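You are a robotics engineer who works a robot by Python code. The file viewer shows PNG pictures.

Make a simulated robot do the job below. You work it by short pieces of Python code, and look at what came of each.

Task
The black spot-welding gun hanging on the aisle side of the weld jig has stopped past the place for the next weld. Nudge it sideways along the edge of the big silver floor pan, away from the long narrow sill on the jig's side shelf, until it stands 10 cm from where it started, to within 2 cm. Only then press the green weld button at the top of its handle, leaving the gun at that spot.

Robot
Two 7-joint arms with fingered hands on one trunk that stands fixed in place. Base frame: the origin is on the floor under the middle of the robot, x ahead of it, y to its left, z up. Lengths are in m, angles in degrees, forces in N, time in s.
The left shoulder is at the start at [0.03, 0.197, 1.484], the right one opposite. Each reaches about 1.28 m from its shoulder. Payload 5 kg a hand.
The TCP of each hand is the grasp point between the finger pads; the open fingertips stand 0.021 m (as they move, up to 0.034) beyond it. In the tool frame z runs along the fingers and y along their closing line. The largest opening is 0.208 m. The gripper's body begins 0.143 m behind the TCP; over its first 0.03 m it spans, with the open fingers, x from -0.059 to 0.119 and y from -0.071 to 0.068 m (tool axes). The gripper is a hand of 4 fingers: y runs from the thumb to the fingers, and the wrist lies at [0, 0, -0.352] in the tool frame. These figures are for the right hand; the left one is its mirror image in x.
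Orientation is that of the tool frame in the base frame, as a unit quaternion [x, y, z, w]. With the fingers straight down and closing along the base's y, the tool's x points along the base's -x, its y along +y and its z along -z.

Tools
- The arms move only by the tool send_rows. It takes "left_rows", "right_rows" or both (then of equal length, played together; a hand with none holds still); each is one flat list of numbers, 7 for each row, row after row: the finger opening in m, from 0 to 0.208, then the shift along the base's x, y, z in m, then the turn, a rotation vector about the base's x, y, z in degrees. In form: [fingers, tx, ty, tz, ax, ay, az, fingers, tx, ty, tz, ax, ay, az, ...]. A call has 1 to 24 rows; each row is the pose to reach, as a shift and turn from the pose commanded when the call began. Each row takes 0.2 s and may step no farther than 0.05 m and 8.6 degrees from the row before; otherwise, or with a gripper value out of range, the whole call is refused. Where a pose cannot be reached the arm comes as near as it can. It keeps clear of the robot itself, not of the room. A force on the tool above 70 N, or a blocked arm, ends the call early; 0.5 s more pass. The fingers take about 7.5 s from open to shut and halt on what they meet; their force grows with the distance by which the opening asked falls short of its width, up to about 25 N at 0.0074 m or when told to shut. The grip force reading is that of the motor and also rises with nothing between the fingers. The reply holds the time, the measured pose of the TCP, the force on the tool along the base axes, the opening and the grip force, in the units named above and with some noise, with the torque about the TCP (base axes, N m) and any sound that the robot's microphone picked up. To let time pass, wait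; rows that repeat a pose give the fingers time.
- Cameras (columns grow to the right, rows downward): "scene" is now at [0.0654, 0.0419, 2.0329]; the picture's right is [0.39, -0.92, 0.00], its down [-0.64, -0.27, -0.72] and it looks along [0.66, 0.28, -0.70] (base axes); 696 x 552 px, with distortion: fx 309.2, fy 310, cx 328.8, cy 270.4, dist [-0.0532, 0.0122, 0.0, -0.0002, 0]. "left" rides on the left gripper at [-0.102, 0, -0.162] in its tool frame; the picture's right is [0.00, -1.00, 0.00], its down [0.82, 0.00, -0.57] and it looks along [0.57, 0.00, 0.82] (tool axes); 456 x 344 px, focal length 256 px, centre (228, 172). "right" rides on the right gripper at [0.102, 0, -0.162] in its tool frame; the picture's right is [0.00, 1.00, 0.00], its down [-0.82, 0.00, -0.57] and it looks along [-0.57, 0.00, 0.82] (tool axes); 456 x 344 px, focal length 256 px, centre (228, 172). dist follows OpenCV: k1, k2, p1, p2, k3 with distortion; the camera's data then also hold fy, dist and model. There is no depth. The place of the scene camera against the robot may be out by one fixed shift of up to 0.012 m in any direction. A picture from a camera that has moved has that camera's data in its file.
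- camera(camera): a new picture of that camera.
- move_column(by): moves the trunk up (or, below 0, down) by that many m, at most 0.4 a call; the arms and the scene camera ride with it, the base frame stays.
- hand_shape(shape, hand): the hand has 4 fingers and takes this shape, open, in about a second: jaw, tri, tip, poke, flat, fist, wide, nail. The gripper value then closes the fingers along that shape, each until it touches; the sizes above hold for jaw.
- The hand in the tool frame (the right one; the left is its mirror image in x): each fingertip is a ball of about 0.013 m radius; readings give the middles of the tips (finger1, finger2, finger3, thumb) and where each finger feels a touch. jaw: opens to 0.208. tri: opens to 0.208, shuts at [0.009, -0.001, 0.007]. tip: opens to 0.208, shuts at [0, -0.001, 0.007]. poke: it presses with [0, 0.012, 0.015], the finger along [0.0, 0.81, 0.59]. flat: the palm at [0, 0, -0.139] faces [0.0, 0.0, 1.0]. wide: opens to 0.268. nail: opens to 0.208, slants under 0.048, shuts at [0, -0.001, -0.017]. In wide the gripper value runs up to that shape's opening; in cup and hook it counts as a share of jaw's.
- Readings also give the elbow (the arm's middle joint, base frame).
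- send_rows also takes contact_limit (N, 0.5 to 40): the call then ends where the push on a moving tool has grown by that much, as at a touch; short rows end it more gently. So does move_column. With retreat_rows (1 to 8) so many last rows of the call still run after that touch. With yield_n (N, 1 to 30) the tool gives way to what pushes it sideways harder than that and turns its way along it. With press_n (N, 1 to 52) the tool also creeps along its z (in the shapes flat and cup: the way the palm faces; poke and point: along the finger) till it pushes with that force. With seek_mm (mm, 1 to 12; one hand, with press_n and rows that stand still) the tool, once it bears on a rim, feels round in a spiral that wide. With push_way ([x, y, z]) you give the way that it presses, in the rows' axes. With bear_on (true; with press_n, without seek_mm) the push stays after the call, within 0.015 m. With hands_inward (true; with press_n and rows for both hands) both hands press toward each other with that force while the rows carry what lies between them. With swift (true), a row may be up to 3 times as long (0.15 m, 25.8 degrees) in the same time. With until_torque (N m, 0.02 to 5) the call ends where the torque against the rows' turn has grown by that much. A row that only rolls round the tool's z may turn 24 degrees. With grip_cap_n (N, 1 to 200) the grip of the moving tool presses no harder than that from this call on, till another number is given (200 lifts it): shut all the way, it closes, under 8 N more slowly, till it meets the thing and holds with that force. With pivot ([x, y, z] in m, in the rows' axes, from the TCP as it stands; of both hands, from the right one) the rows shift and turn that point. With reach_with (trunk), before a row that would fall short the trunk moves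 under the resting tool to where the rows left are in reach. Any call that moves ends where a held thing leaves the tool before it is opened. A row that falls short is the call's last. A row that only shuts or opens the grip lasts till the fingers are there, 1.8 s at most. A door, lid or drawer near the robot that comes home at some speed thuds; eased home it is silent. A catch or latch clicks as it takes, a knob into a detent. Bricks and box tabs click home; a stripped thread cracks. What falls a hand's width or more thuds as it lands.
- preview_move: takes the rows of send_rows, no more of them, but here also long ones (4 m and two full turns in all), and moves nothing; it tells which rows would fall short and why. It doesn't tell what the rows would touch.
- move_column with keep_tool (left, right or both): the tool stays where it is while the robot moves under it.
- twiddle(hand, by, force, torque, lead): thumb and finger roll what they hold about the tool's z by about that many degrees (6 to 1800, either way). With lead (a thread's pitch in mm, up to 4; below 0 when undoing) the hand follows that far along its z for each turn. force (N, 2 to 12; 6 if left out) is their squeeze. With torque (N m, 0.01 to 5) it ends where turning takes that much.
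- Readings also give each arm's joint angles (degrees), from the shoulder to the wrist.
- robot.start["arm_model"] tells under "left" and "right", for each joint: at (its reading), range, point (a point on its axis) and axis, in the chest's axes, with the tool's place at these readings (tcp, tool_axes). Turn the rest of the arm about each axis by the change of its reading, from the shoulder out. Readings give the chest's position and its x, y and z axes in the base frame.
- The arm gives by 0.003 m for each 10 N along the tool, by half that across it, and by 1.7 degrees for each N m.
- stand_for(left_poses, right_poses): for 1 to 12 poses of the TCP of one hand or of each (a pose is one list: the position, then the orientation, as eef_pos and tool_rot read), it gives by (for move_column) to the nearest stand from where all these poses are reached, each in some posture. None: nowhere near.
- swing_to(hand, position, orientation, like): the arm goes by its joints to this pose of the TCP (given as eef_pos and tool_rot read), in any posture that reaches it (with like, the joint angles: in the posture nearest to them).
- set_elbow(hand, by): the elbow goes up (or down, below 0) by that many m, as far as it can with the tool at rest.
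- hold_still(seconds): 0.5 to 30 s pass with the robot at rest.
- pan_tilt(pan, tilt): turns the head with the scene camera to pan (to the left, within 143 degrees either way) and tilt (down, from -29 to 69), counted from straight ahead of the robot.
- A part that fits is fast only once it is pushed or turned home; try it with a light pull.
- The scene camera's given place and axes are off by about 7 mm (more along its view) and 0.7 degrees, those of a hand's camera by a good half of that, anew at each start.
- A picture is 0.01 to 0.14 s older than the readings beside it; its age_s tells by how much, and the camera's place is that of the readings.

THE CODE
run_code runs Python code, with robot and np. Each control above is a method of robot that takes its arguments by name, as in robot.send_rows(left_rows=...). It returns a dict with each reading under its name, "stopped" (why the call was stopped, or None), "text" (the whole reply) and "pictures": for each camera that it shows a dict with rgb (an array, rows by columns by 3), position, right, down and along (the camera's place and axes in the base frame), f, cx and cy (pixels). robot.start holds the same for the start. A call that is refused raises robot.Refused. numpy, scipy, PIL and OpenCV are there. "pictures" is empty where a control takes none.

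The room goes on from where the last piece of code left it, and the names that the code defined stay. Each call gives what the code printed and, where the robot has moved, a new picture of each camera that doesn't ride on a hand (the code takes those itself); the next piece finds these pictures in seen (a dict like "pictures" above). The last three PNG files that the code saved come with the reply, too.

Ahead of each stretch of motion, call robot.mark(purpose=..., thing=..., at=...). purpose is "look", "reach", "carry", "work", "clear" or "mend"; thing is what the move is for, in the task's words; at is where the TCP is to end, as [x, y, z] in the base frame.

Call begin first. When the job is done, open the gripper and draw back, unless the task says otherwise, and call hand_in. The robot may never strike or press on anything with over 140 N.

Request:
begin()

```text
The code runs in /workdir/runs/start0.
t: 0.0
left_eef_pos: [0.4837, 0.6132, 1.406]
left_tool_rot: [0.0, 1.0, -0.001, -0.001]
left_wrist_force: [-0.6, 0.0, 0.1]
left_ft_torque: [0.0, -0.01, 0.01]
left_finger_gap: 0.2081
left_finger_force: 0.0
left_shape: jaw
left_fingertips: [[-0.0368, 0.1173, 0.0082], [-0.0006, 0.1173, 0.0077], [0.0367, 0.1169, 0.0081], [-0.0001, -0.1206, 0.0067]]
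left_joint angles: [27.0, 6.5, -6.6, 97.8, -17.5, 65.3, 62.4]
left_elbow: [0.1139, 0.4013, 1.9099]
right_eef_pos: [0.649, 0.0757, 1.443]
right_tool_rot: [0.0, 1.0, -0.001, -0.001]
right_wrist_force: [0.0, 0.1, -0.8]
right_ft_torque: [0.01, 0.0, 0.01]
right_finger_gap: 0.2077
right_finger_force: 0.0
right_shape: jaw
right_fingertips: [[0.0373, 0.1161, 0.009], [0.0001, 0.1153, 0.0087], [-0.0371, 0.116, 0.0092], [0.0005, -0.1183, 0.0067]]
right_joint angles: [-27.2, 33.9, 5.0, 84.3, -20.6, 73.8, -50.6]
right_elbow: [0.2991, -0.1921, 1.8849]
trunk travel left (down, up): [-0.336, 0.154]
chest position: [0.0048, 0.0025, 1.4826]
chest axes: [[1.0, 0.0, -0.0032], [0.0, 1.0, -0.0022], [0.0032, 0.0022, 1.0]]
head pan, tilt: [22.9, 44.1]
at 0 s; pictures: scene
```

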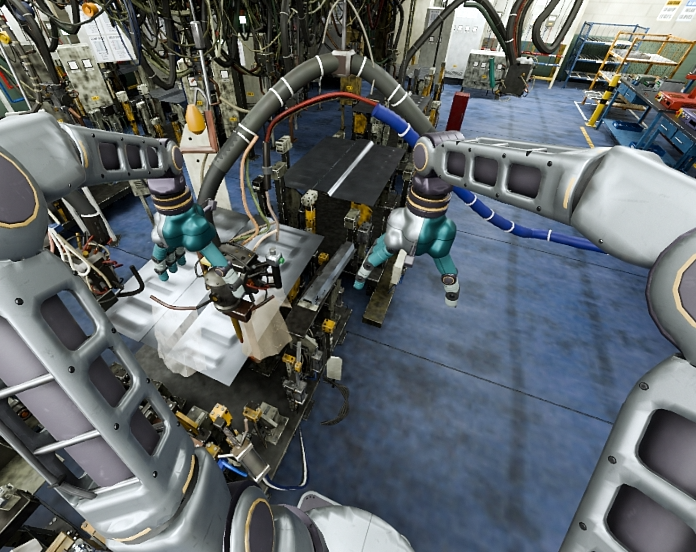

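```python
from PIL import Image
import cv2, json
print(robot.start.keys())
def save(p,name,scale=1,crop=None):
    im=Image.fromarray(np.asarray(p['rgb']).astype(np.uint8))
    if crop: im=im.crop(crop)
    if scale!=1: im=im.resize((int(im.width*scale),int(im.height*scale)),Image.LANCZOS)
    im.save(name)
P0={}
for c in ['scene','left','right']:
    r=robot.camera(camera=c)
    P0[c]=r['pictures'][c]
    print({k:v for k,v in P0[c].items() if k!='rgb'})
save(P0['scene'],'s.png',4,(100,170,380,420))
save(P0['left'],'l.png',2.5)
save(P0['right'],'r.png',2.5)
print(robot.start['arm_model'])
```

```text
dict_keys(['stopped', 'text', 't', 'left_eef_pos', 'left_tool_rot', 'left_wrist_force', 'left_ft_torque', 'left_finger_gap', 'left_finger_force', 'left_shape', 'left_fingertips', 'left_joint angles', 'left_elbow', 'right_eef_pos', 'right_tool_rot', 'right_wrist_force', 'right_ft_torque', 'right_finger_gap', 'right_finger_force', 'right_shape', 'right_fingertips', 'right_joint angles', 'right_elbow', 'trunk travel left (down, up)', 'chest position', 'chest axes', 'head pan, tilt', 'pictures', 'arm_model'])
{'position': array([0.0654, 0.0419, 2.0329]), 'right': array([ 3.892e-01, -9.211e-01,  7.000e-04]), 'down': array([-0.6436, -0.2725, -0.7152]), 'along': array([ 0.659 ,  0.2779, -0.699 ]), 'f': 309.2, 'cx': 328.8, 'cy': 270.4, 'fy': 310.0, 'dist': array([-0.0532,  0.0122,  0.    , -0.0002,  0.    ]), 'model': 'radial', 'age_s': 0.023}
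{'position': array([0.5861, 0.6122, 1.5669]), 'right': array([ 5.5e-03, -1.0e+00,  6.0e-04]), 'down': array([-0.8205, -0.0042,  0.5716]), 'along': array([-0.5716, -0.0036, -0.8206]), 'f': 256.1, 'cx': 228.0, 'cy': 172.0, 'age_s': 0.021}
{'position': array([0.5465, 0.0762, 1.6042]), 'right': array([ 0.0031,  1.    , -0.0021]), 'down': array([ 0.8208, -0.0014,  0.5711]), 'along': array([ 0.5711, -0.0035, -0.8208]), 'f': 256.1, 'cx': 228.0, 'cy': 172.0, 'age_s': 0.032}
{'left': {'at': [27.02, 6.45, -6.6, 97.83, -17.5, 65.28, 62.38], 'range': [[-129.0, 129.0], [-84.0, 118.0], [-147.0, 147.0], [2.0, 147.0], [-164.0, 164.0], [-115.0, 115.0], [-172.0, 172.0]], 'point': [[0.0257, 0.133, -0.1651], [0.0252, 0.1937, 0.0022], [0.0391, 0.2492, 0.1338], [0.1074, 0.3994, 0.4285], [0.2304, 0.4784, 0.4076], [0.4728, 0.6053, 0.2838], [0.4732, 0.6055, 0.2138]], 'axis': [[-0.003, 0.3409, 0.9401], [-0.4533, 0.8375, -0.3052], [-0.0972, -0.3867, -0.9171], [-0.5521, 0.7876, -0.2736], [-0.8071, -0.4225, 0.4123], [-0.4636, 0.886, 0.0004], [-0.0055, -0.0033, 1.0]], 'slides': [False, False, False, False, False, False, False], 'tcp': [0.4747, 0.6065, -0.0683], 'tool_axes': [[-1.0, 0.0001, -0.0055], [0.0, 1.0, 0.0033], [0.0055, 0.0033, -1.0]]}, 'right': {'at': [-27.16, 33.86, 5.01, 84.3, -20.64, 73.76, -50.56], 'range': [[-129.0, 129.0], [-84.0, 118.0], [-147.0, 147.0], [2.0, 147.0], [-164.0, 164.0], [-115.0, 115.0], [-172.0, 172.0]], 'point': [[0.0257, -0.1387, -0.1657], [0.0252, -0.2001, 0.0014], [0.0959, -0.2069, 0.1261], [0.291, -0.1962, 0.4014], [0.4142, -0.1146, 0.4016], [0.6372, 0.0689, 0.3194], [0.6376, 0.0691, 0.2494]], 'axis': [[0.003, 0.3449, -0.9386], [-0.4575, 0.8351, 0.3054], [0.4929, -0.0477, 0.8688], [-0.5204, 0.7841, 0.3383], [0.7429, 0.611, -0.2736], [-0.6354, 0.7722, -0.0008], [0.0054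, 0.0034, -1.0]], 'slides': [False, False, False, False, False, False, False], 'tcp': [0.6391, 0.0701, -0.0328], 'tool_axes': [[-1.0, -0.0001, -0.0054], [-0.0002, 1.0, 0.0034], [0.0054, 0.0034, -1.0]]}}
at 0 s; pictures: s.png, l.png, r.png
```

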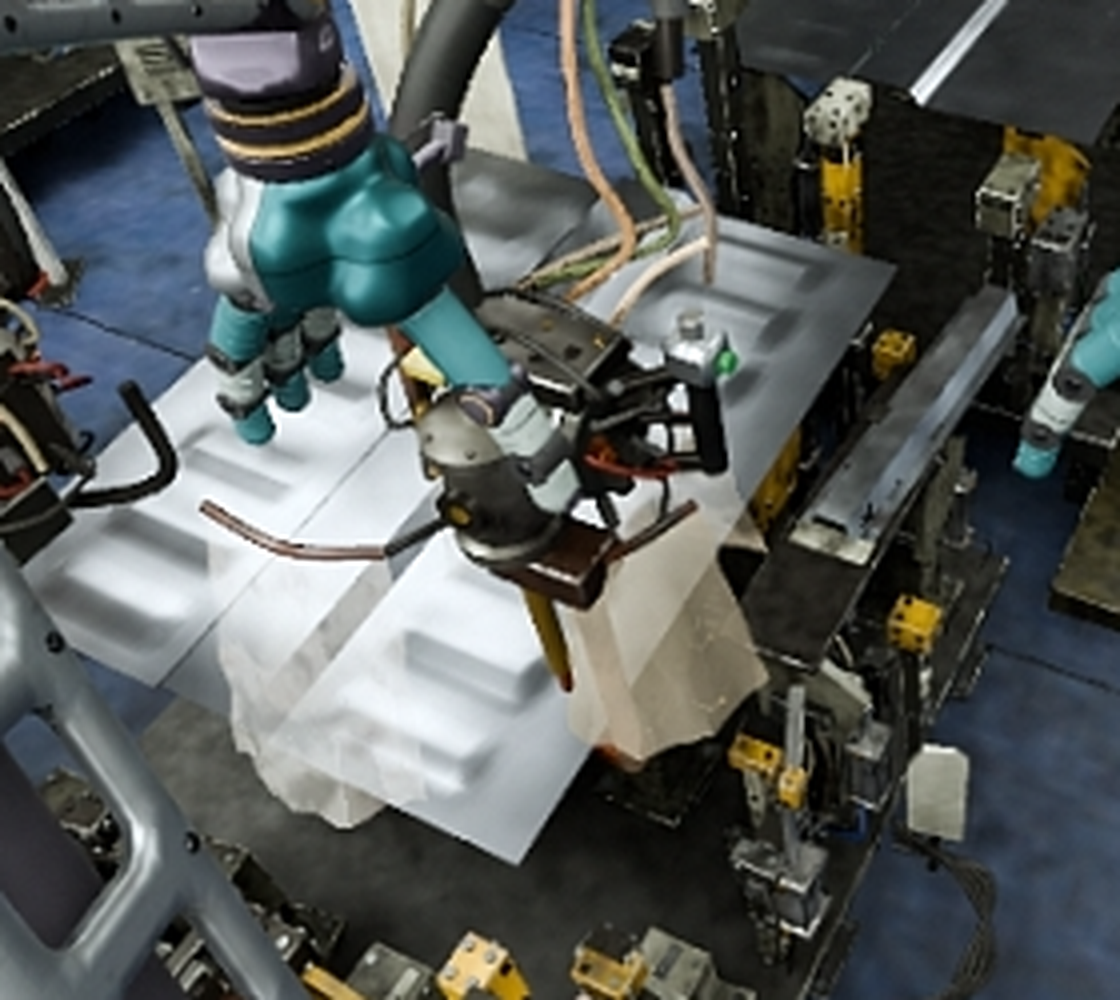

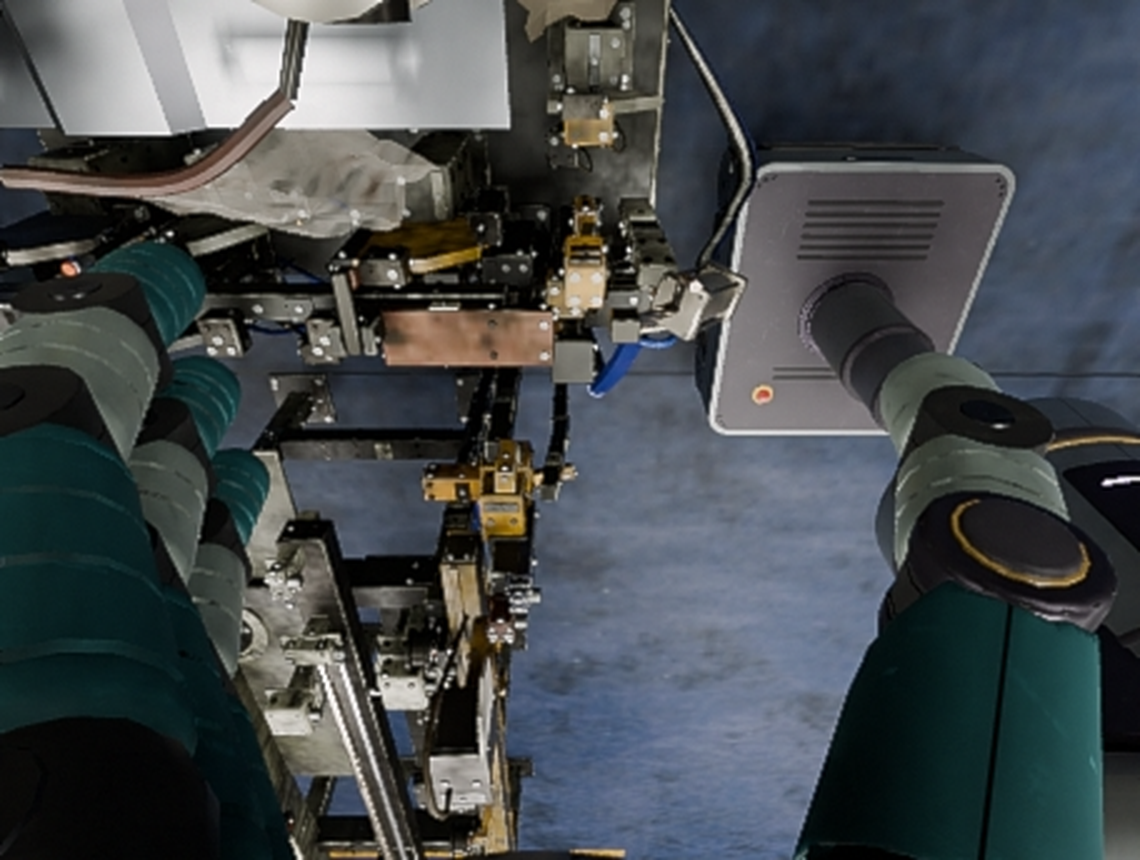

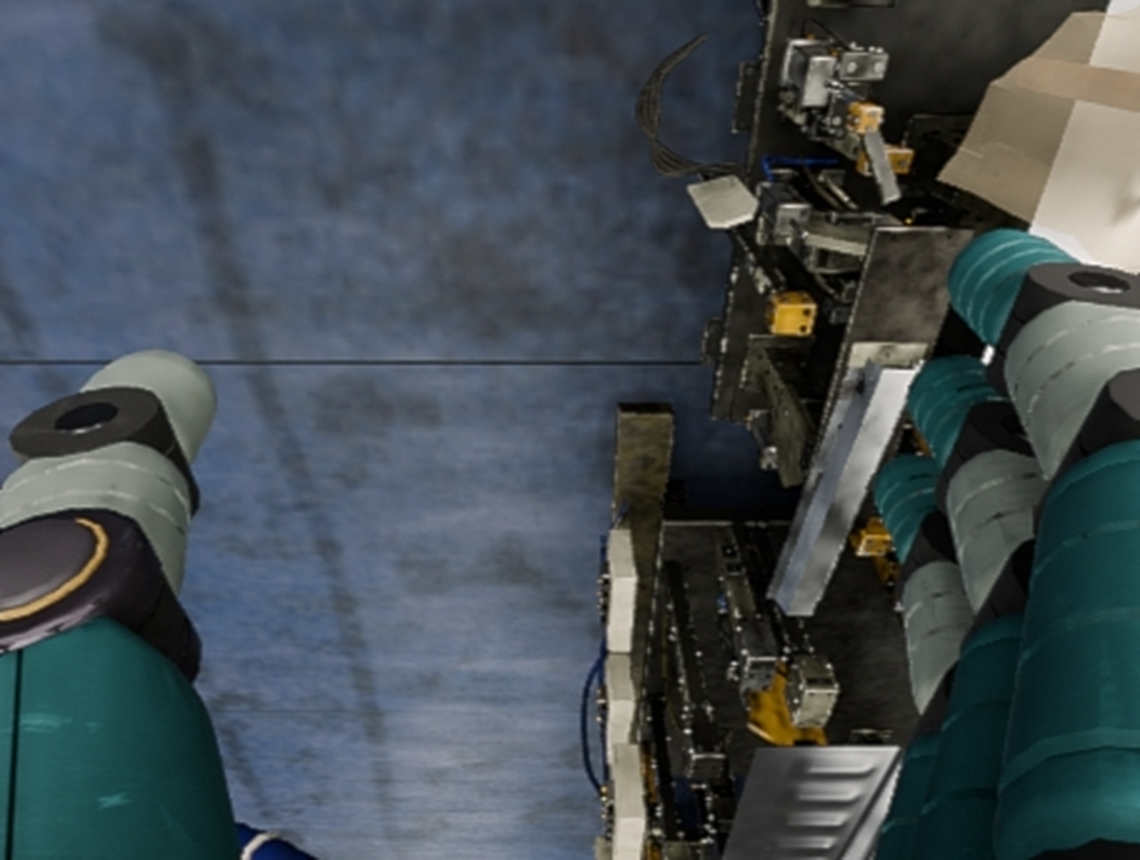

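```python
def avg(c,n=8):
    ps=[robot.camera(camera=c)['pictures'][c] for i in range(n)]
    p=dict(ps[-1]); p['rgb']=np.mean([q['rgb'].astype(float) for q in ps],0)
    return p
A0={c:avg(c) for c in ['scene','left','right']}
def gam(p,g=0.6):
    q=dict(p); q['rgb']=255*(np.clip(p['rgb'],0,255)/255.)**g; return q
def K(p): return np.array([[p['f'],0,p['cx']],[0,p.get('fy',p['f']),p['cy']],[0,0,1.]])
def D(p): return np.array(p.get('dist',np.zeros(5)),float)
def Rm(p): return np.array([p['right'],p['down'],p['along']],float)
def ray(p,u,v):
    xy=cv2.undistortPoints(np.array([[[u,v]]],float),K(p),D(p))[0,0]
    d=Rm(p).T@np.array([xy[0],xy[1],1]); return np.array(p['position'],float),d/np.linalg.norm(d)
def proj(p,X):
    X=np.atleast_2d(X).astype(float)
    Xc=(X-p['position'])@Rm(p).T
    return cv2.projectPoints(Xc,np.zeros(3),np.zeros(3),K(p),D(p))[0][:,0]
def atz(p,u,v,z,ax=2):
    o,d=ray(p,u,v); return o+d*(z-o[ax])/d[ax]
def tri(obs):
    A=np.zeros((3,3));b=np.zeros(3)
    rs=[ray(*o) for o in obs]
    for o,d in rs:
        M=np.eye(3)-np.outer(d,d);A+=M;b+=M@o
    X=np.linalg.solve(A,b)
    return X,[float(np.linalg.norm(np.cross(X-o,d))) for o,d in rs]
np.set_printoptions(precision=4,suppress=True)
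save(gam(A0['scene']),'s.png',9,(190,220,310,350))
save(A0['scene'],'s2.png',2)
# pan corner
print(tri([(A0['scene'],100+519/4-.5,170+863/4-.5),(A0['left'],509/2.5-.5,128/2.5-.5)]))
# shelf corner
print(tri([(A0['scene'],100+815/4-.5,170+665/4-.5),(A0['right'],876/2.5-.5,228/2.5-.5)]))
for z in [0.9,1.0,1.1,1.2,1.3]:
    print(z,atz(A0['scene'],281.3,260,z))
```

```text
(array([0.4506, 0.6809, 0.7419]), [0.004750378724837999, 0.00475037872483796])
(array([0.8253, 0.4995, 0.7129]), [0.0030087270378622104, 0.003008727037862164])
0.9 [1.1071 0.7614 0.9   ]
1.0 [1.0152 0.6979 1.    ]
1.1 [0.9232 0.6344 1.1   ]
1.2 [0.8313 0.5709 1.2   ]
1.3 [0.7393 0.5073 1.3   ]
at 0 s; pictures: s.png, s2.png
```

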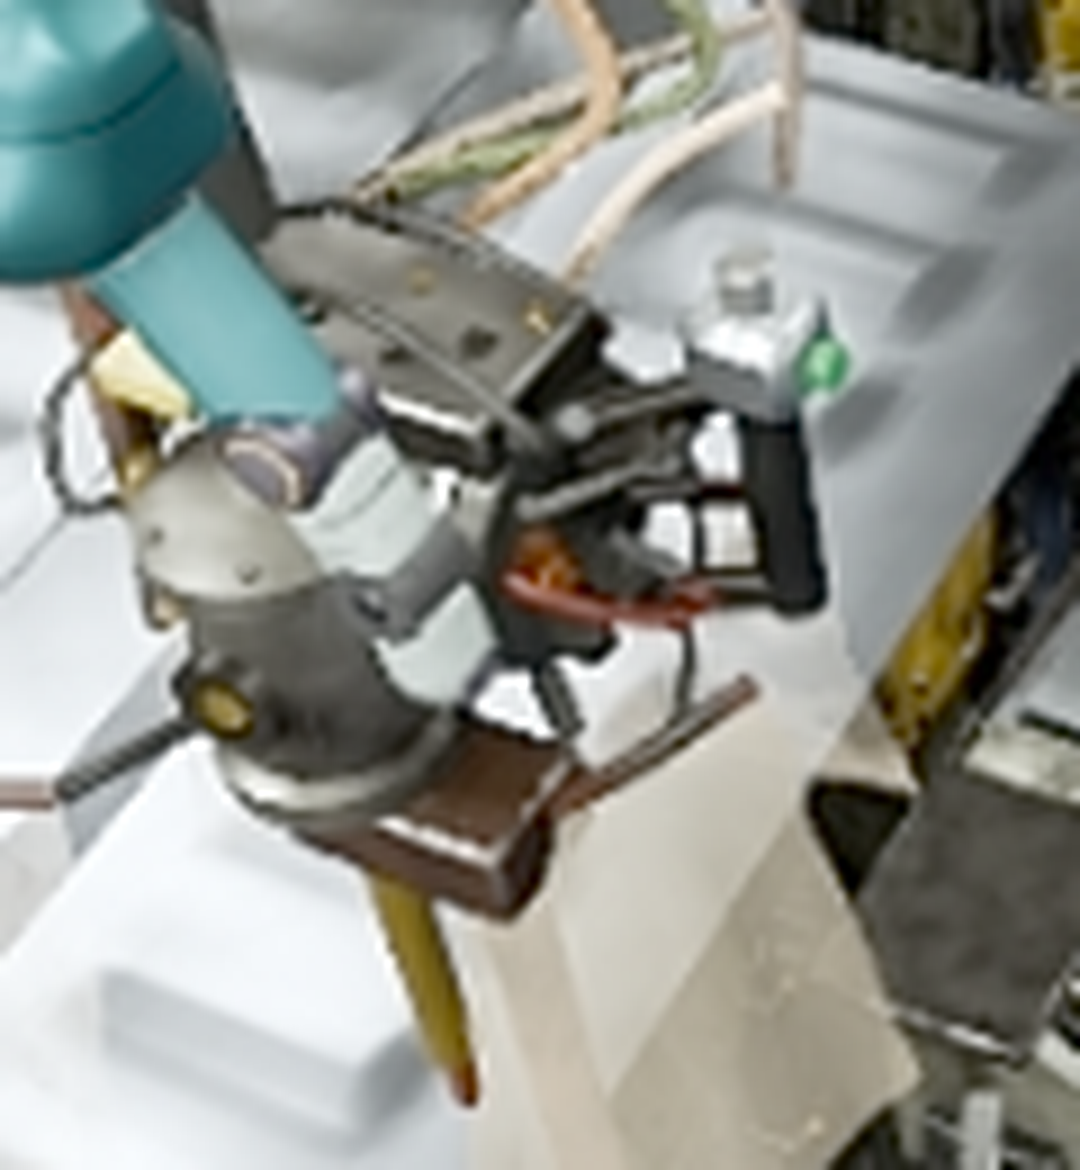

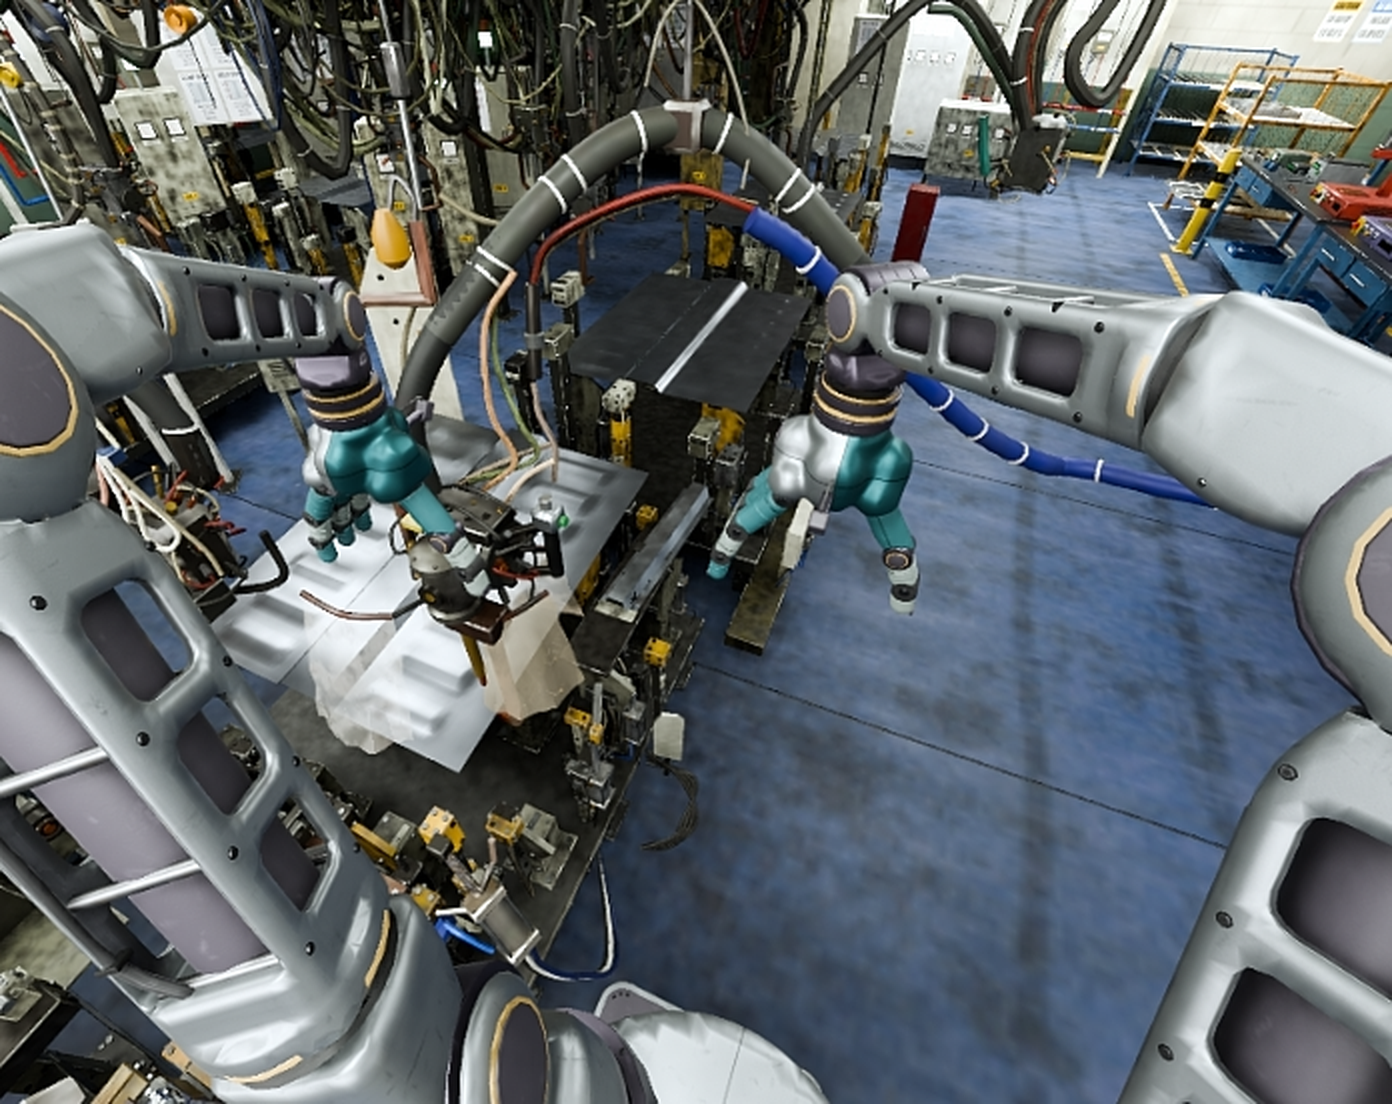

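```python
S=A0['scene'];L=A0['left'];Rr=A0['right']
print('bar joint',tri([(S,100+385/4-.5,170+553/4-.5),(L,288/2.5-.5,97/2.5-.5)]))
print('sheet corner',tri([(S,100+768/4-.5,170+680/4-.5),(Rr,938/2.5-.5,178/2.5-.5)]))
for z in [0.74]:
    print('pan edge',atz(S,100+519/4-.5,170+863/4-.5,z),atz(S,100+895/4-.5,170+265/4-.5,z),atz(L,509/2.5,128/2.5,z),atz(L,503/2.5,0,z),atz(Rr,1030/2.5,225/2.5,z),atz(Rr,1108/2.5,5/2.5,z))
for z in [0.75,0.8,0.85,0.9,0.95,1.0]:
    print('tip',z,atz(S,190+467/9-.5,220+1103/9-.5,z))
for y in [0.6,0.65,0.7,0.75,0.8]:
    print('y',y,'cyl top',atz(S,190+240/9-.5,220+520/9-.5,y,1),'hook',atz(S,205,100,y,1),atz(S,195,10,y,1))
save(gam(L),'l.png',5,(0,0,280,110))
save(gam(S),'s.png',5,(140,0,330,280))
```

```text
bar joint (array([0.532 , 0.778 , 1.1394]), [0.0028564933031190822, 0.0028564933031193945])
sheet corner (array([0.7368, 0.5132, 0.8005]), [0.00010046973249225178, 0.00010046973249207183])
pan edge [0.4539 0.6778 0.74  ] [1.5776 0.7205 0.74  ] [0.4457 0.6832 0.74  ] [0.5716 0.6835 0.74  ] [0.8135 0.6913 0.74  ] [0.5673 0.6787 0.74  ]
tip 0.75 [0.6559 0.7483 0.75  ]
tip 0.8 [0.6329 0.7208 0.8   ]
tip 0.85 [0.6098 0.6932 0.85  ]
tip 0.9 [0.5868 0.6657 0.9   ]
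tip 0.95 [0.5638 0.6382 0.95  ]
tip 1.0 [0.5408 0.6106 1.    ]
y 0.6 cyl top [0.5249 0.6    1.3781] hook [0.6602 0.6    1.8279] [0.6927 0.6    1.9888]
y 0.65 cyl top [0.566  0.65   1.3195] hook [0.7135 0.65   1.8095] [0.7489 0.65   1.9849]
y 0.7 cyl top [0.6072 0.7    1.2608] hook [0.7667 0.7    1.7911] [0.8051 0.7    1.9809]
y 0.75 cyl top [0.6484 0.75   1.2021] hook [0.82   0.75   1.7728] [0.8613 0.75   1.977 ]
y 0.8 cyl top [0.6895 0.8    1.1435] hook [0.8733 0.8    1.7544] [0.9175 0.8    1.973 ]
at 0 s; pictures: l.png, s.png
```

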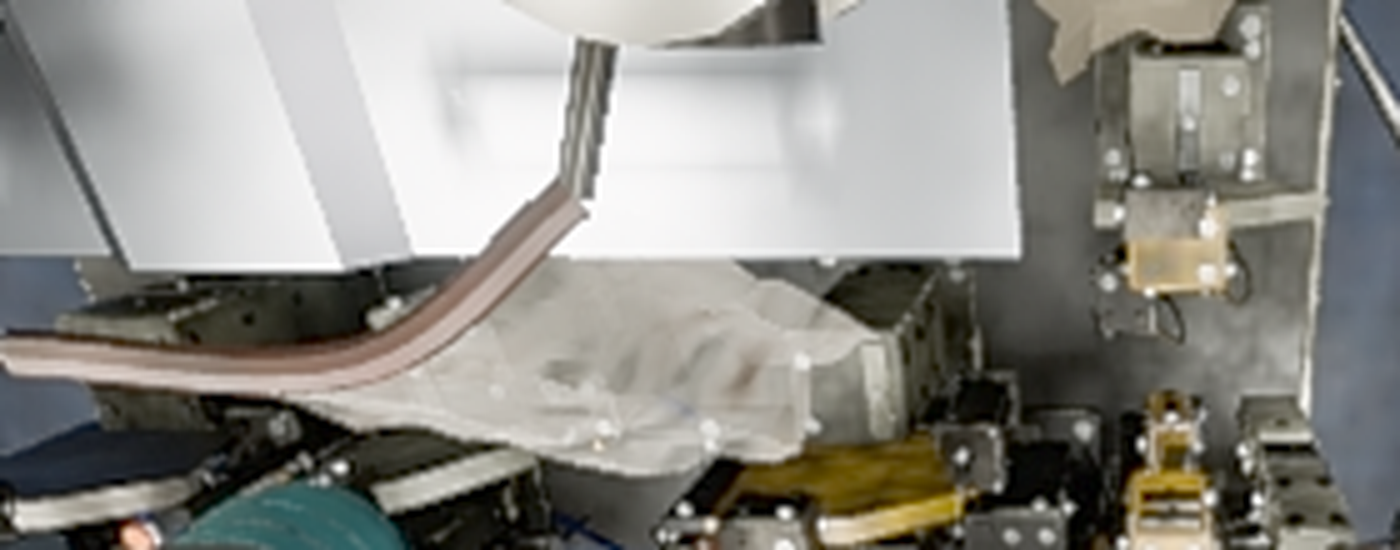

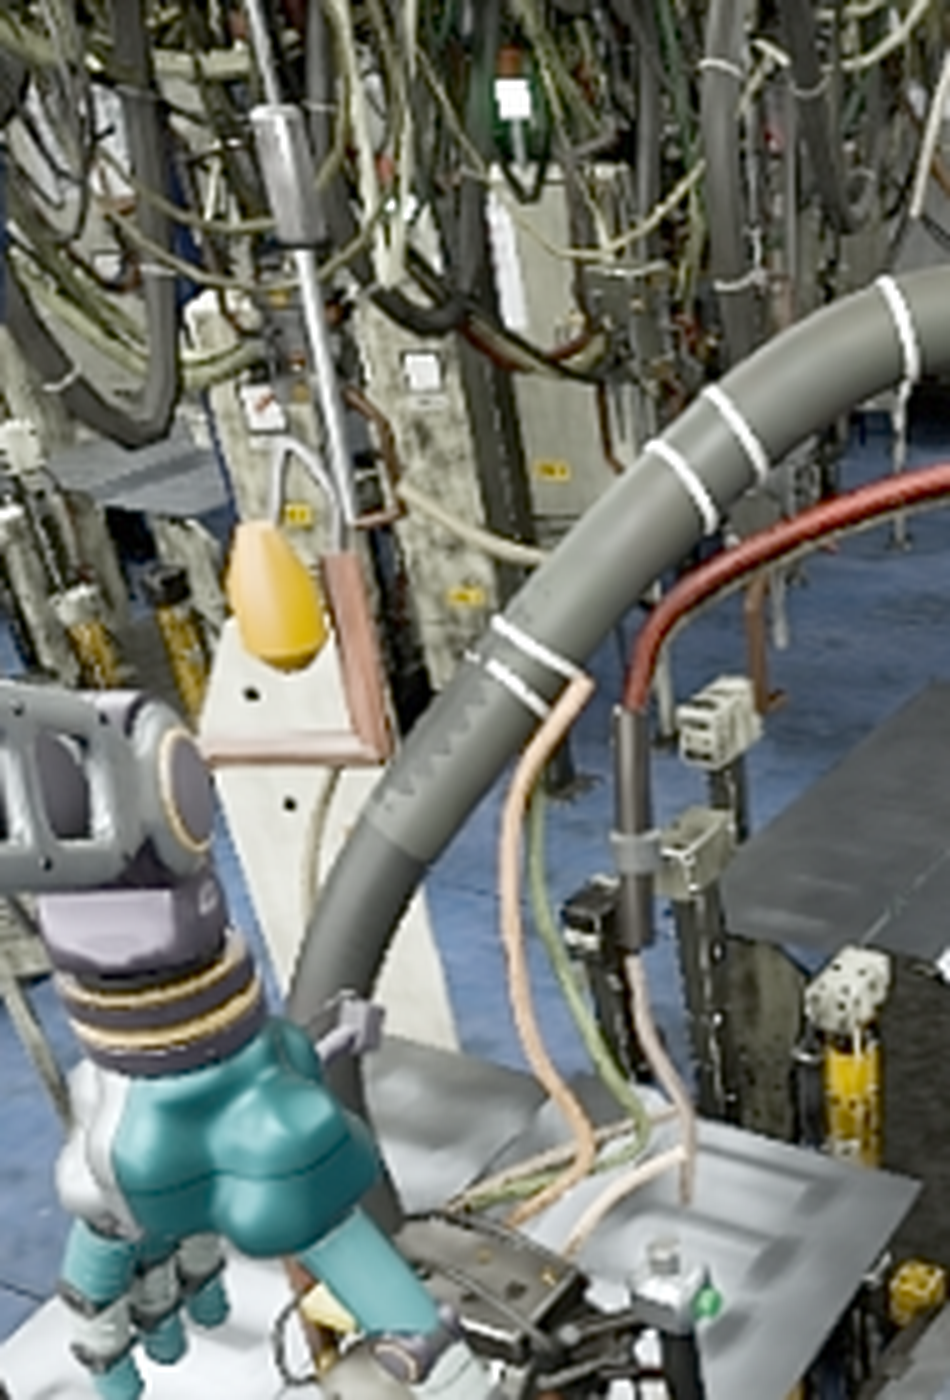

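```python
from scipy.spatial.transform import Rotation as Rot
def toolR(az,pitch=0,roll=0):
    a=np.radians(az);p=np.radians(pitch)
    z=np.array([np.cos(a)*np.cos(p),np.sin(a)*np.cos(p),-np.sin(p)])
    y=np.array([np.sin(a),-np.cos(a),0]); x=np.cross(y,z)
    return Rot.from_matrix(np.c_[x,y,z])*Rot.from_euler('z',roll,degrees=True)
def mkrows(p0,R0,p1,R1,g0,g1,n,ease=0.6,via=None):
    rv=(R1*R0.inv()).as_rotvec(degrees=True); p0=np.array(p0,float);p1=np.array(p1,float)
    rows=[]
    for i in range(1,n+1):
        t=i/n; s=(1-ease)*t+ease*(3*t*t-2*t**3)
        p=p0+(p1-p0)*s if via is None else (1-s)**2*p0+2*s*(1-s)*np.array(via)+s*s*p1
        rows+= [g0+(g1-g0)*t,*(p-p0),*(rv*s)]
    return [float(x) for x in rows]
pc=np.array(robot.start['right_eef_pos']);Rc=Rot.from_quat(robot.start['right_tool_rot'])
p1=np.array([0.70,0.33,1.22]);R1=toolR(65,5)
rows=mkrows(pc,Rc,p1,R1,0.2,0.10,20)
print((R1*Rc.inv()).magnitude()*57.3)
print(robot.preview_move(right_rows=rows)['text'])
for az in [60,70,80,90]:
    print(az,robot.stand_for(right_poses=[[0.82,0.58,1.13,*toolR(az,5).as_quat()]])['text'])
```

```text
133.36164194116392
every row is in reach
right fingertips at the last pose, as now bent (base frame): [[0.808, 0.291, 1.258], [0.807, 0.288, 1.221], [0.805, 0.285, 1.184], [0.593, 0.385, 1.221]]
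60 by: -0.3
70 by: -0.3
80 by: -0.3
90 by: None
at 0 s; pictures: scene
```

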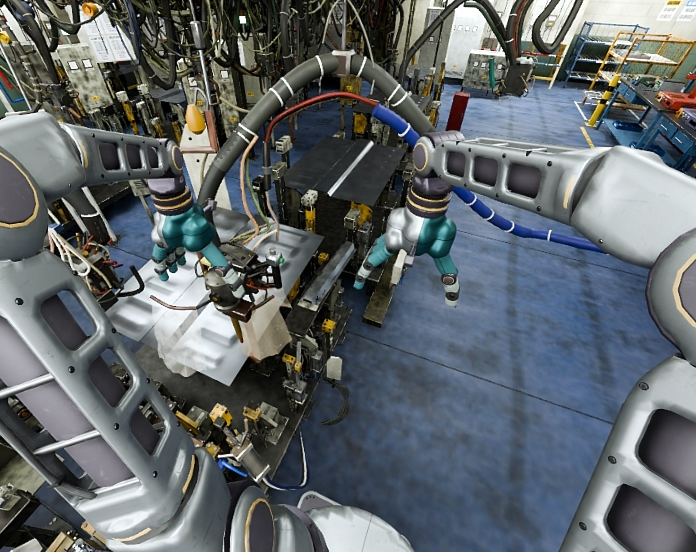

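```python
def row(p0,R0,p,R,g): return [float(x) for x in [g,*(np.array(p)-p0),*(R*R0.inv()).as_rotvec(degrees=True)]]
for tgt in ([0.82,0.58,1.13],[0.88,0.62,1.07]):
  for az,pit in [(50,5),(60,5),(65,15),(70,5),(75,20),(80,20),(90,20)]:
    rows=row(pc,Rc,p1,toolR(az,pit),0.1)+row(pc,Rc,tgt,toolR(az,pit),0.1)
    print(tgt,az,pit,robot.preview_move(right_rows=rows)['text'].split('right fingertips')[0])
```

```text
[0.82, 0.58, 1.13] 50 5 every row is in reach

[0.82, 0.58, 1.13] 60 5 every row is in reach

[0.82, 0.58, 1.13] 65 15 every row is in reach

[0.82, 0.58, 1.13] 70 5 every row is in reach

[0.82, 0.58, 1.13] 75 20 every row is in reach

[0.82, 0.58, 1.13] 80 20 every row is in reach

[0.82, 0.58, 1.13] 90 20 right hand would fall short: row 2 (row 2: the arm is stretched; short by 0.012 m and 0.0 degrees; the last pose is in reach with the trunk moved by -0.05 m; with reach_with the robot looks for a place from which the rows are in reach)

[0.88, 0.62, 1.07] 50 5 every row is in reach

[0.88, 0.62, 1.07] 60 5 right hand would fall short: row 2 (row 2: joint 2 at its end (1 is at the shoulder); short by 0.006 m and 0.0 degrees; the last pose is in reach with the trunk moved by -0.05 m; with reach_with the robot looks for a place from which the rows are in reach)

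[0.88, 0.62, 1.07] 65 15 every row is in reach

[0.88, 0.62, 1.07] 70 5 right hand would fall short: row 2 (row 2: joint 2 at its end (1 is at the shoulder); short by 0.033 m and 0.0 degrees; the last pose is in reach with the trunk moved by -0.1 m; with reach_with the robot looks for a place from which the rows are in reach)

[0.88, 0.62, 1.07] 75 20 right hand would fall short: row 2 (row 2: the arm is stretched; short by 0.034 m and 0.0 degrees; the last pose is in reach with the trunk moved by -0.15 m; with reach_with the robot looks for a place from which the rows are in reach)

[0.88, 0.62, 1.07] 80 20 right hand would fall short: row 2 (row 2: the arm is stretched; short by 0.055 m and 0.0 degrees; no clear posture reaches the last pose from here; with reach_with the robot looks for a place from which the rows are in reach)

[0.88, 0.62, 1.07] 90 20 right hand would fall short: row 2 (row 2: the arm is stretched; short by 0.109 m and 0.0 degrees; no clear posture reaches the last pose from here; with reach_with the robot looks for a place from which the rows are in reach)
at 0 s; pictures: scene
```

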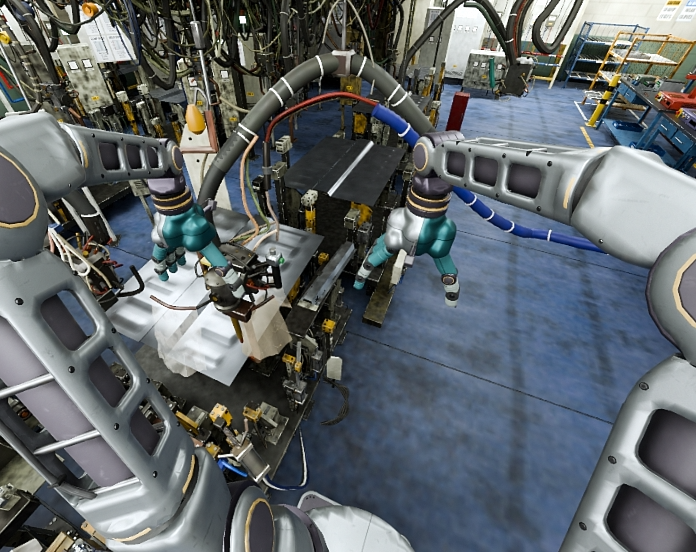

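```python
p1=np.array([0.745,0.36,1.22]);R1=toolR(68,5)
rows=mkrows(pc,Rc,p1,R1,0.207,0.11,22)
robot.mark(purpose='reach',thing='handle of the black spot-welding gun',at=p1.tolist())
r=robot.send_rows(right_rows=rows);print(r['text'])
pc,Rc=p1,R1
A1={c:avg(c) for c in ['scene','right']}
save(gam(A1['right'],0.75),'r.png',3)
print({k:v for k,v in A1['right'].items() if k!='rgb'})
```

```text
t: 5.0
left_eef_pos: [0.4838, 0.6131, 1.4058]
left_tool_rot: [0.0, 1.0, -0.002, -0.001]
left_wrist_force: [0.1, 0.3, 0.3]
left_ft_torque: [-0.03, 0.02, -0.02]
left_finger_gap: 0.2081
left_finger_force: 0.0
left_shape: jaw
left_fingertips: [[-0.0368, 0.1173, 0.0082], [-0.0006, 0.1173, 0.0077], [0.0367, 0.1169, 0.0081], [-0.0001, -0.1206, 0.0067]]
left_joint angles: [27.1, 6.5, -6.6, 97.8, -17.4, 65.4, 62.2]
left_elbow: [0.1118, 0.4053, 1.9089]
right_eef_pos: [0.7447, 0.3599, 1.219]
right_tool_rot: [0.612, 0.413, 0.559, -0.377]
right_wrist_force: [0.8, 0.3, 0.2]
right_ft_torque: [-0.12, -0.02, 0.03]
right_finger_gap: 0.1099
right_finger_force: 0.0
right_shape: jaw
right_fingertips: [[0.0372, 0.0667, 0.0083], [0.0005, 0.0671, 0.0073], [-0.0374, 0.0665, 0.0081], [-0.0005, -0.0713, 0.0058]]
right_joint angles: [37.1, 108.2, 70.8, 99.2, 55.3, -8.9, -84.7]
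right_elbow: [0.4167, -0.365, 1.2498]
right joints allow a turn about the tool's z of: [280.0, -330.0]
trunk travel left (down, up): [-0.336, 0.154]
chest position: [0.0052, 0.0022, 1.4827]
chest axes: [[1.0, -0.0002, -0.0035], [0.0002, 1.0, -0.002], [0.0035, 0.002, 1.0]]
head pan, tilt: [22.9, 44.1]
{'position': array([0.6881, 0.2184, 1.3357]), 'right': array([ 0.9272, -0.3747, -0.0033]), 'down': array([-0.2439, -0.5968, -0.7644]), 'along': array([ 0.2845,  0.7095, -0.6447]), 'f': 256.1, 'cx': 228.0, 'cy': 172.0, 'age_s': 0.016}
at 5 s; pictures: scene, r.png
```

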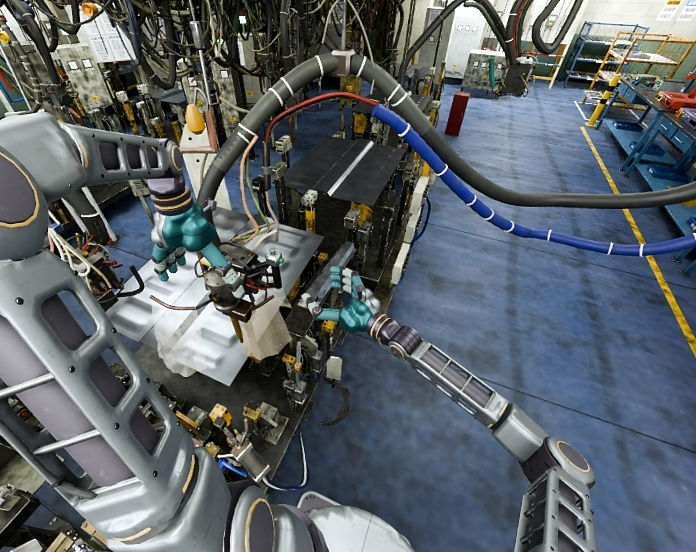

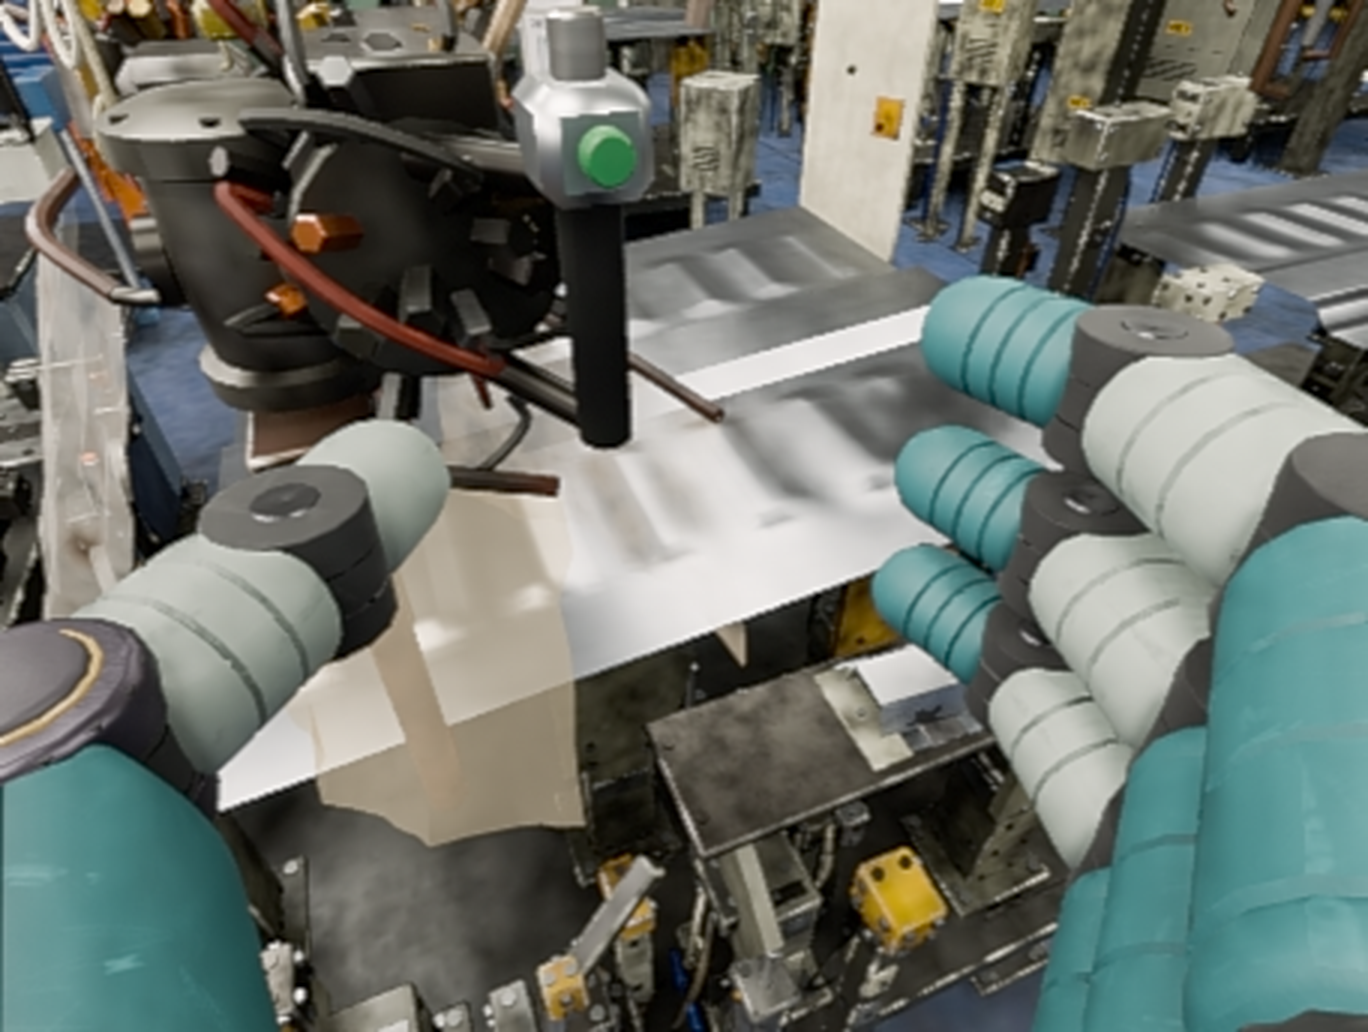

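```python
def green(p,box):
    x0,y0,x1,y1=box
    a=np.asarray(p['rgb'],float)[y0:y1,x0:x1]
    g=a[...,1]-np.maximum(a[...,0],a[...,2])
    m=g>0.4*g.max()
    ys,xs=np.nonzero(m)
    return xs.mean()+x0,ys.mean()+y0,m.sum()
S=A1['scene'];H=A1['right']
gs=green(S,(270,250,295,272));gh=green(H,(180,30,230,75));print(gs,gh,green(A0['scene'],(270,250,295,272)),S['position'])
B0,e=tri([(S,*gs[:2]),(H,*gh[:2])]);print('button',B0,e)
def s9(u,v):return (S,190+u/9-.5,220+v/9-.5)
def h3(u,v):return (H,u/3-.5,v/3-.5)
print('handle bottom',tri([s9(797,595),h3(605,433)]))
print('knob top',tri([s9(745,262),h3(573,14)]))
print('brown rod end',tri([s9(752,686),h3(558,486)]))
print('red hose end',tri([s9(712,598),h3(498,370)]))
print('hex',tri([s9(573,420),h3(335,70)]))
print('pan edge',atz(H,220/3,808/3,0.74),atz(H,870/3,575/3,0.74))
save(gam(H,0.55),'r.png',6,(60,0,260,180))
save(gam(S,0.6),'s.png',9,(220,220,340,340))
```

```text
(np.float64(281.0), np.float64(260.17391304347825), np.int64(23)) (np.float64(201.65189873417722), np.float64(51.2626582278481), np.int64(316)) (np.float64(281.03846153846155), np.float64(260.3076923076923), np.int64(26)) [0.066  0.0415 2.0331]
button [0.7843 0.5401 1.248 ] [0.0015454306408017556, 0.0015454306408015986]
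handle bottom (array([0.7823, 0.571 , 1.0953]), [0.0024867343764003623, 0.002486734376400575])
knob top (array([0.7843, 0.5718, 1.2934]), [0.0023488257187949096, 0.002348825718794327])
brown rod end (array([0.7538, 0.5835, 1.0569]), [0.002259935392673466, 0.0022599353926734626])
red hose end (array([0.7307, 0.578 , 1.1422]), [0.0021197777479531883, 0.0021197777479534156])
hex (array([0.691 , 0.5973, 1.2763]), [0.002421533430900059, 0.002421533430900121])
pan edge [0.4531 0.671  0.74  ] [1.1028 0.7031 0.74  ]
at 5 s; pictures: r.png, s.png
```

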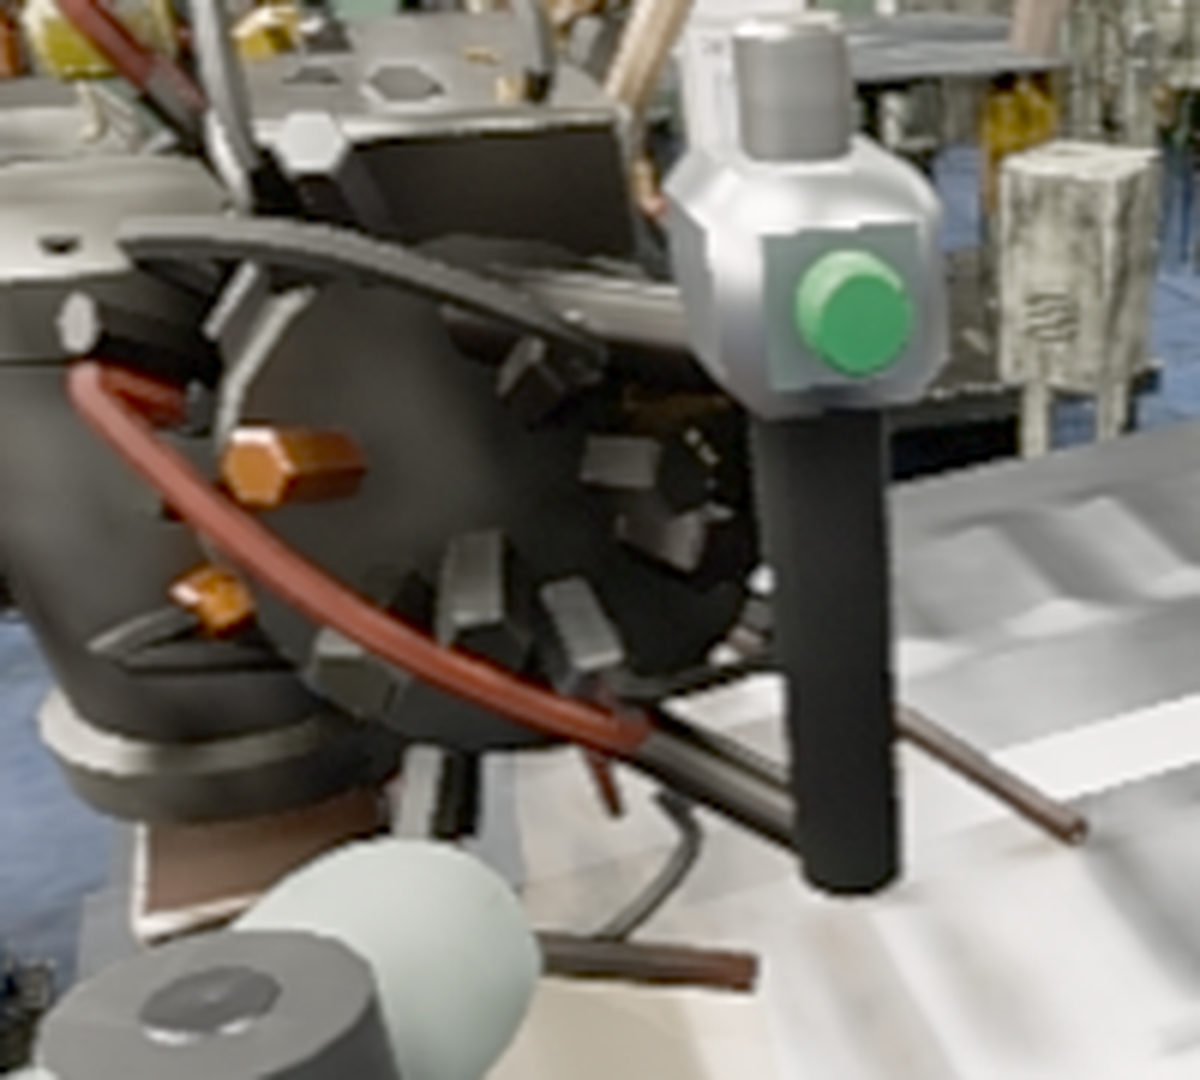

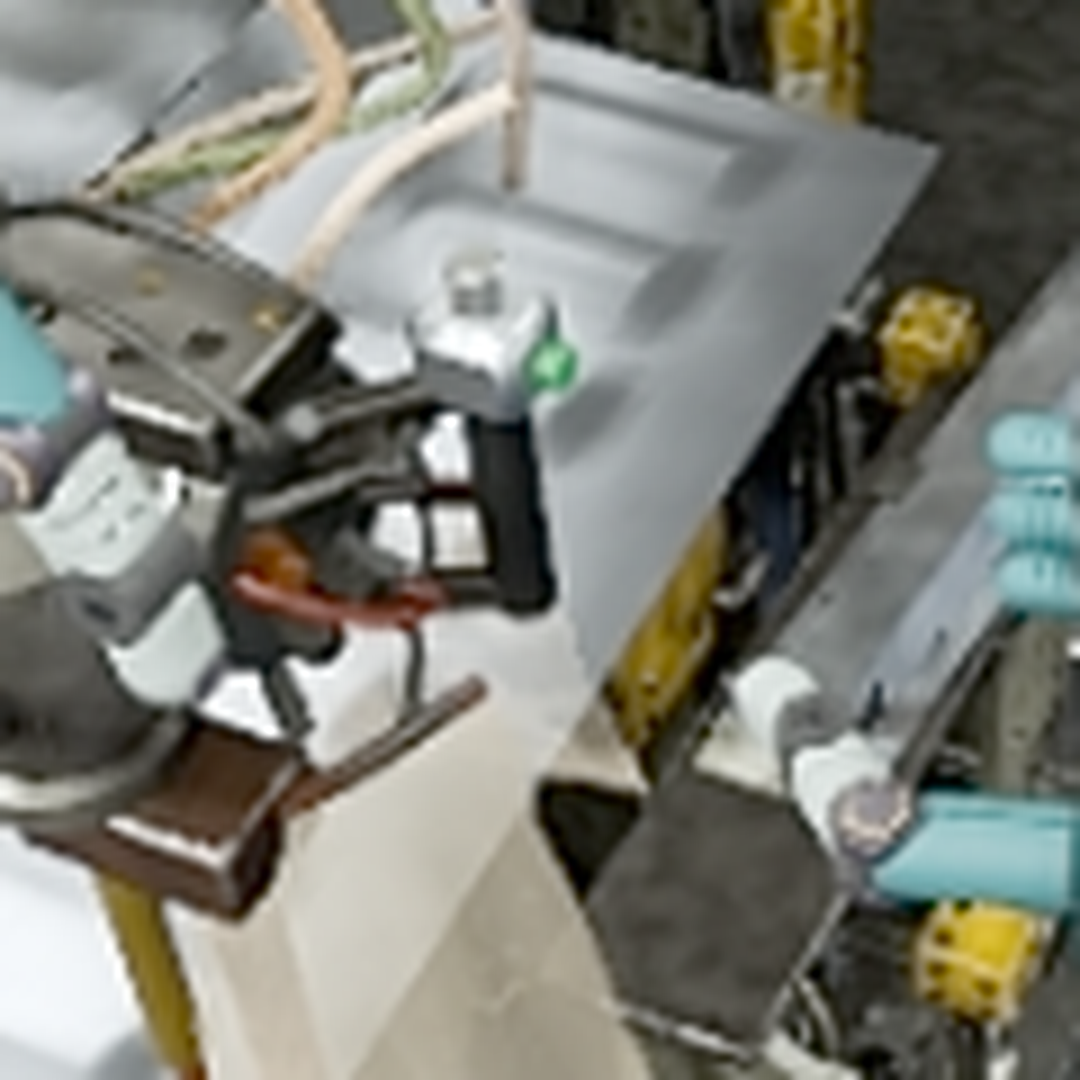

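```python
def h6(u,v):return (H,60+u/6-.5,v/6-.5)
for y in [0.545,0.555]:
    print('head bottom',atz(*h6(830,412),y,1),'plate',atz(*h6(770,388),y,1),atz(*h6(918,222),y,1))
for (a,b,v) in [(753,886,440),(783,893,680),(800,902,860)]:
    print(atz(*h6(a,v),0.575,1),atz(*h6(b,v),0.567,1))
print('hose',tri([s9(512,580),h6(85,378)]),[atz(*h6(u,v),0.578,1) for u,v in [(400,645),(520,705),(640,735),(790,830)]])
print('grey rod',tri([s9(520,510),h6(125,240)]),tri([s9(680,465),h6(600,355)]))
G=np.array([0.783,0.566,1.165])
for az,pit in [(68,5),(75,5),(80,5),(85,5),(80,10),(85,10),(90,10),(90,15)]:
    Rg=toolR(az,pit); z=Rg.as_matrix()[:,2]
    rows=row(pc,Rc,G-0.08*z,Rg,0.06)+row(pc,Rc,G,Rg,0.06)+row(pc,Rc,G+[-0.1,0,0],Rg,0.06)
    print(az,pit,robot.preview_move(right_rows=rows)['text'].split('right fingertips')[0])
```

```text
head bottom [0.778 0.545 1.226] plate [0.7655 0.545  1.2324] [0.7995 0.545  1.2609]
head bottom [0.7808 0.555  1.2226] plate [0.7679 0.555  1.2293] [0.8029 0.555  1.2586]
[0.7674 0.575  1.212 ] [0.7971 0.567  1.2106]
[0.7684 0.575  1.151 ] [0.7954 0.567  1.1496]
[0.7677 0.575  1.096 ] [0.795 0.567 1.094]
hose (array([0.6361, 0.5974, 1.2373]), [0.002908555887241869, 0.0029085558872416037]) [array([0.6802, 0.578 , 1.1757]), array([0.7034, 0.578 , 1.1556]), array([0.7306, 0.578 , 1.1416]), array([0.7665, 0.578 , 1.1044])]
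grey rod (array([0.6518, 0.5991, 1.2613]), [0.0026477562284017084, 0.002647756228401429]) (array([0.7333, 0.58  , 1.2295]), [0.004709464195379109, 0.0047094641953786855])
68 5 every row is in reach

75 5 every row is in reach

80 5 every row is in reach

85 5 every row is in reach

80 10 every row is in reach

85 10 every row is in reach

90 10 every row is in reach

90 15 every row is in reach
at 5 s; pictures: scene
```

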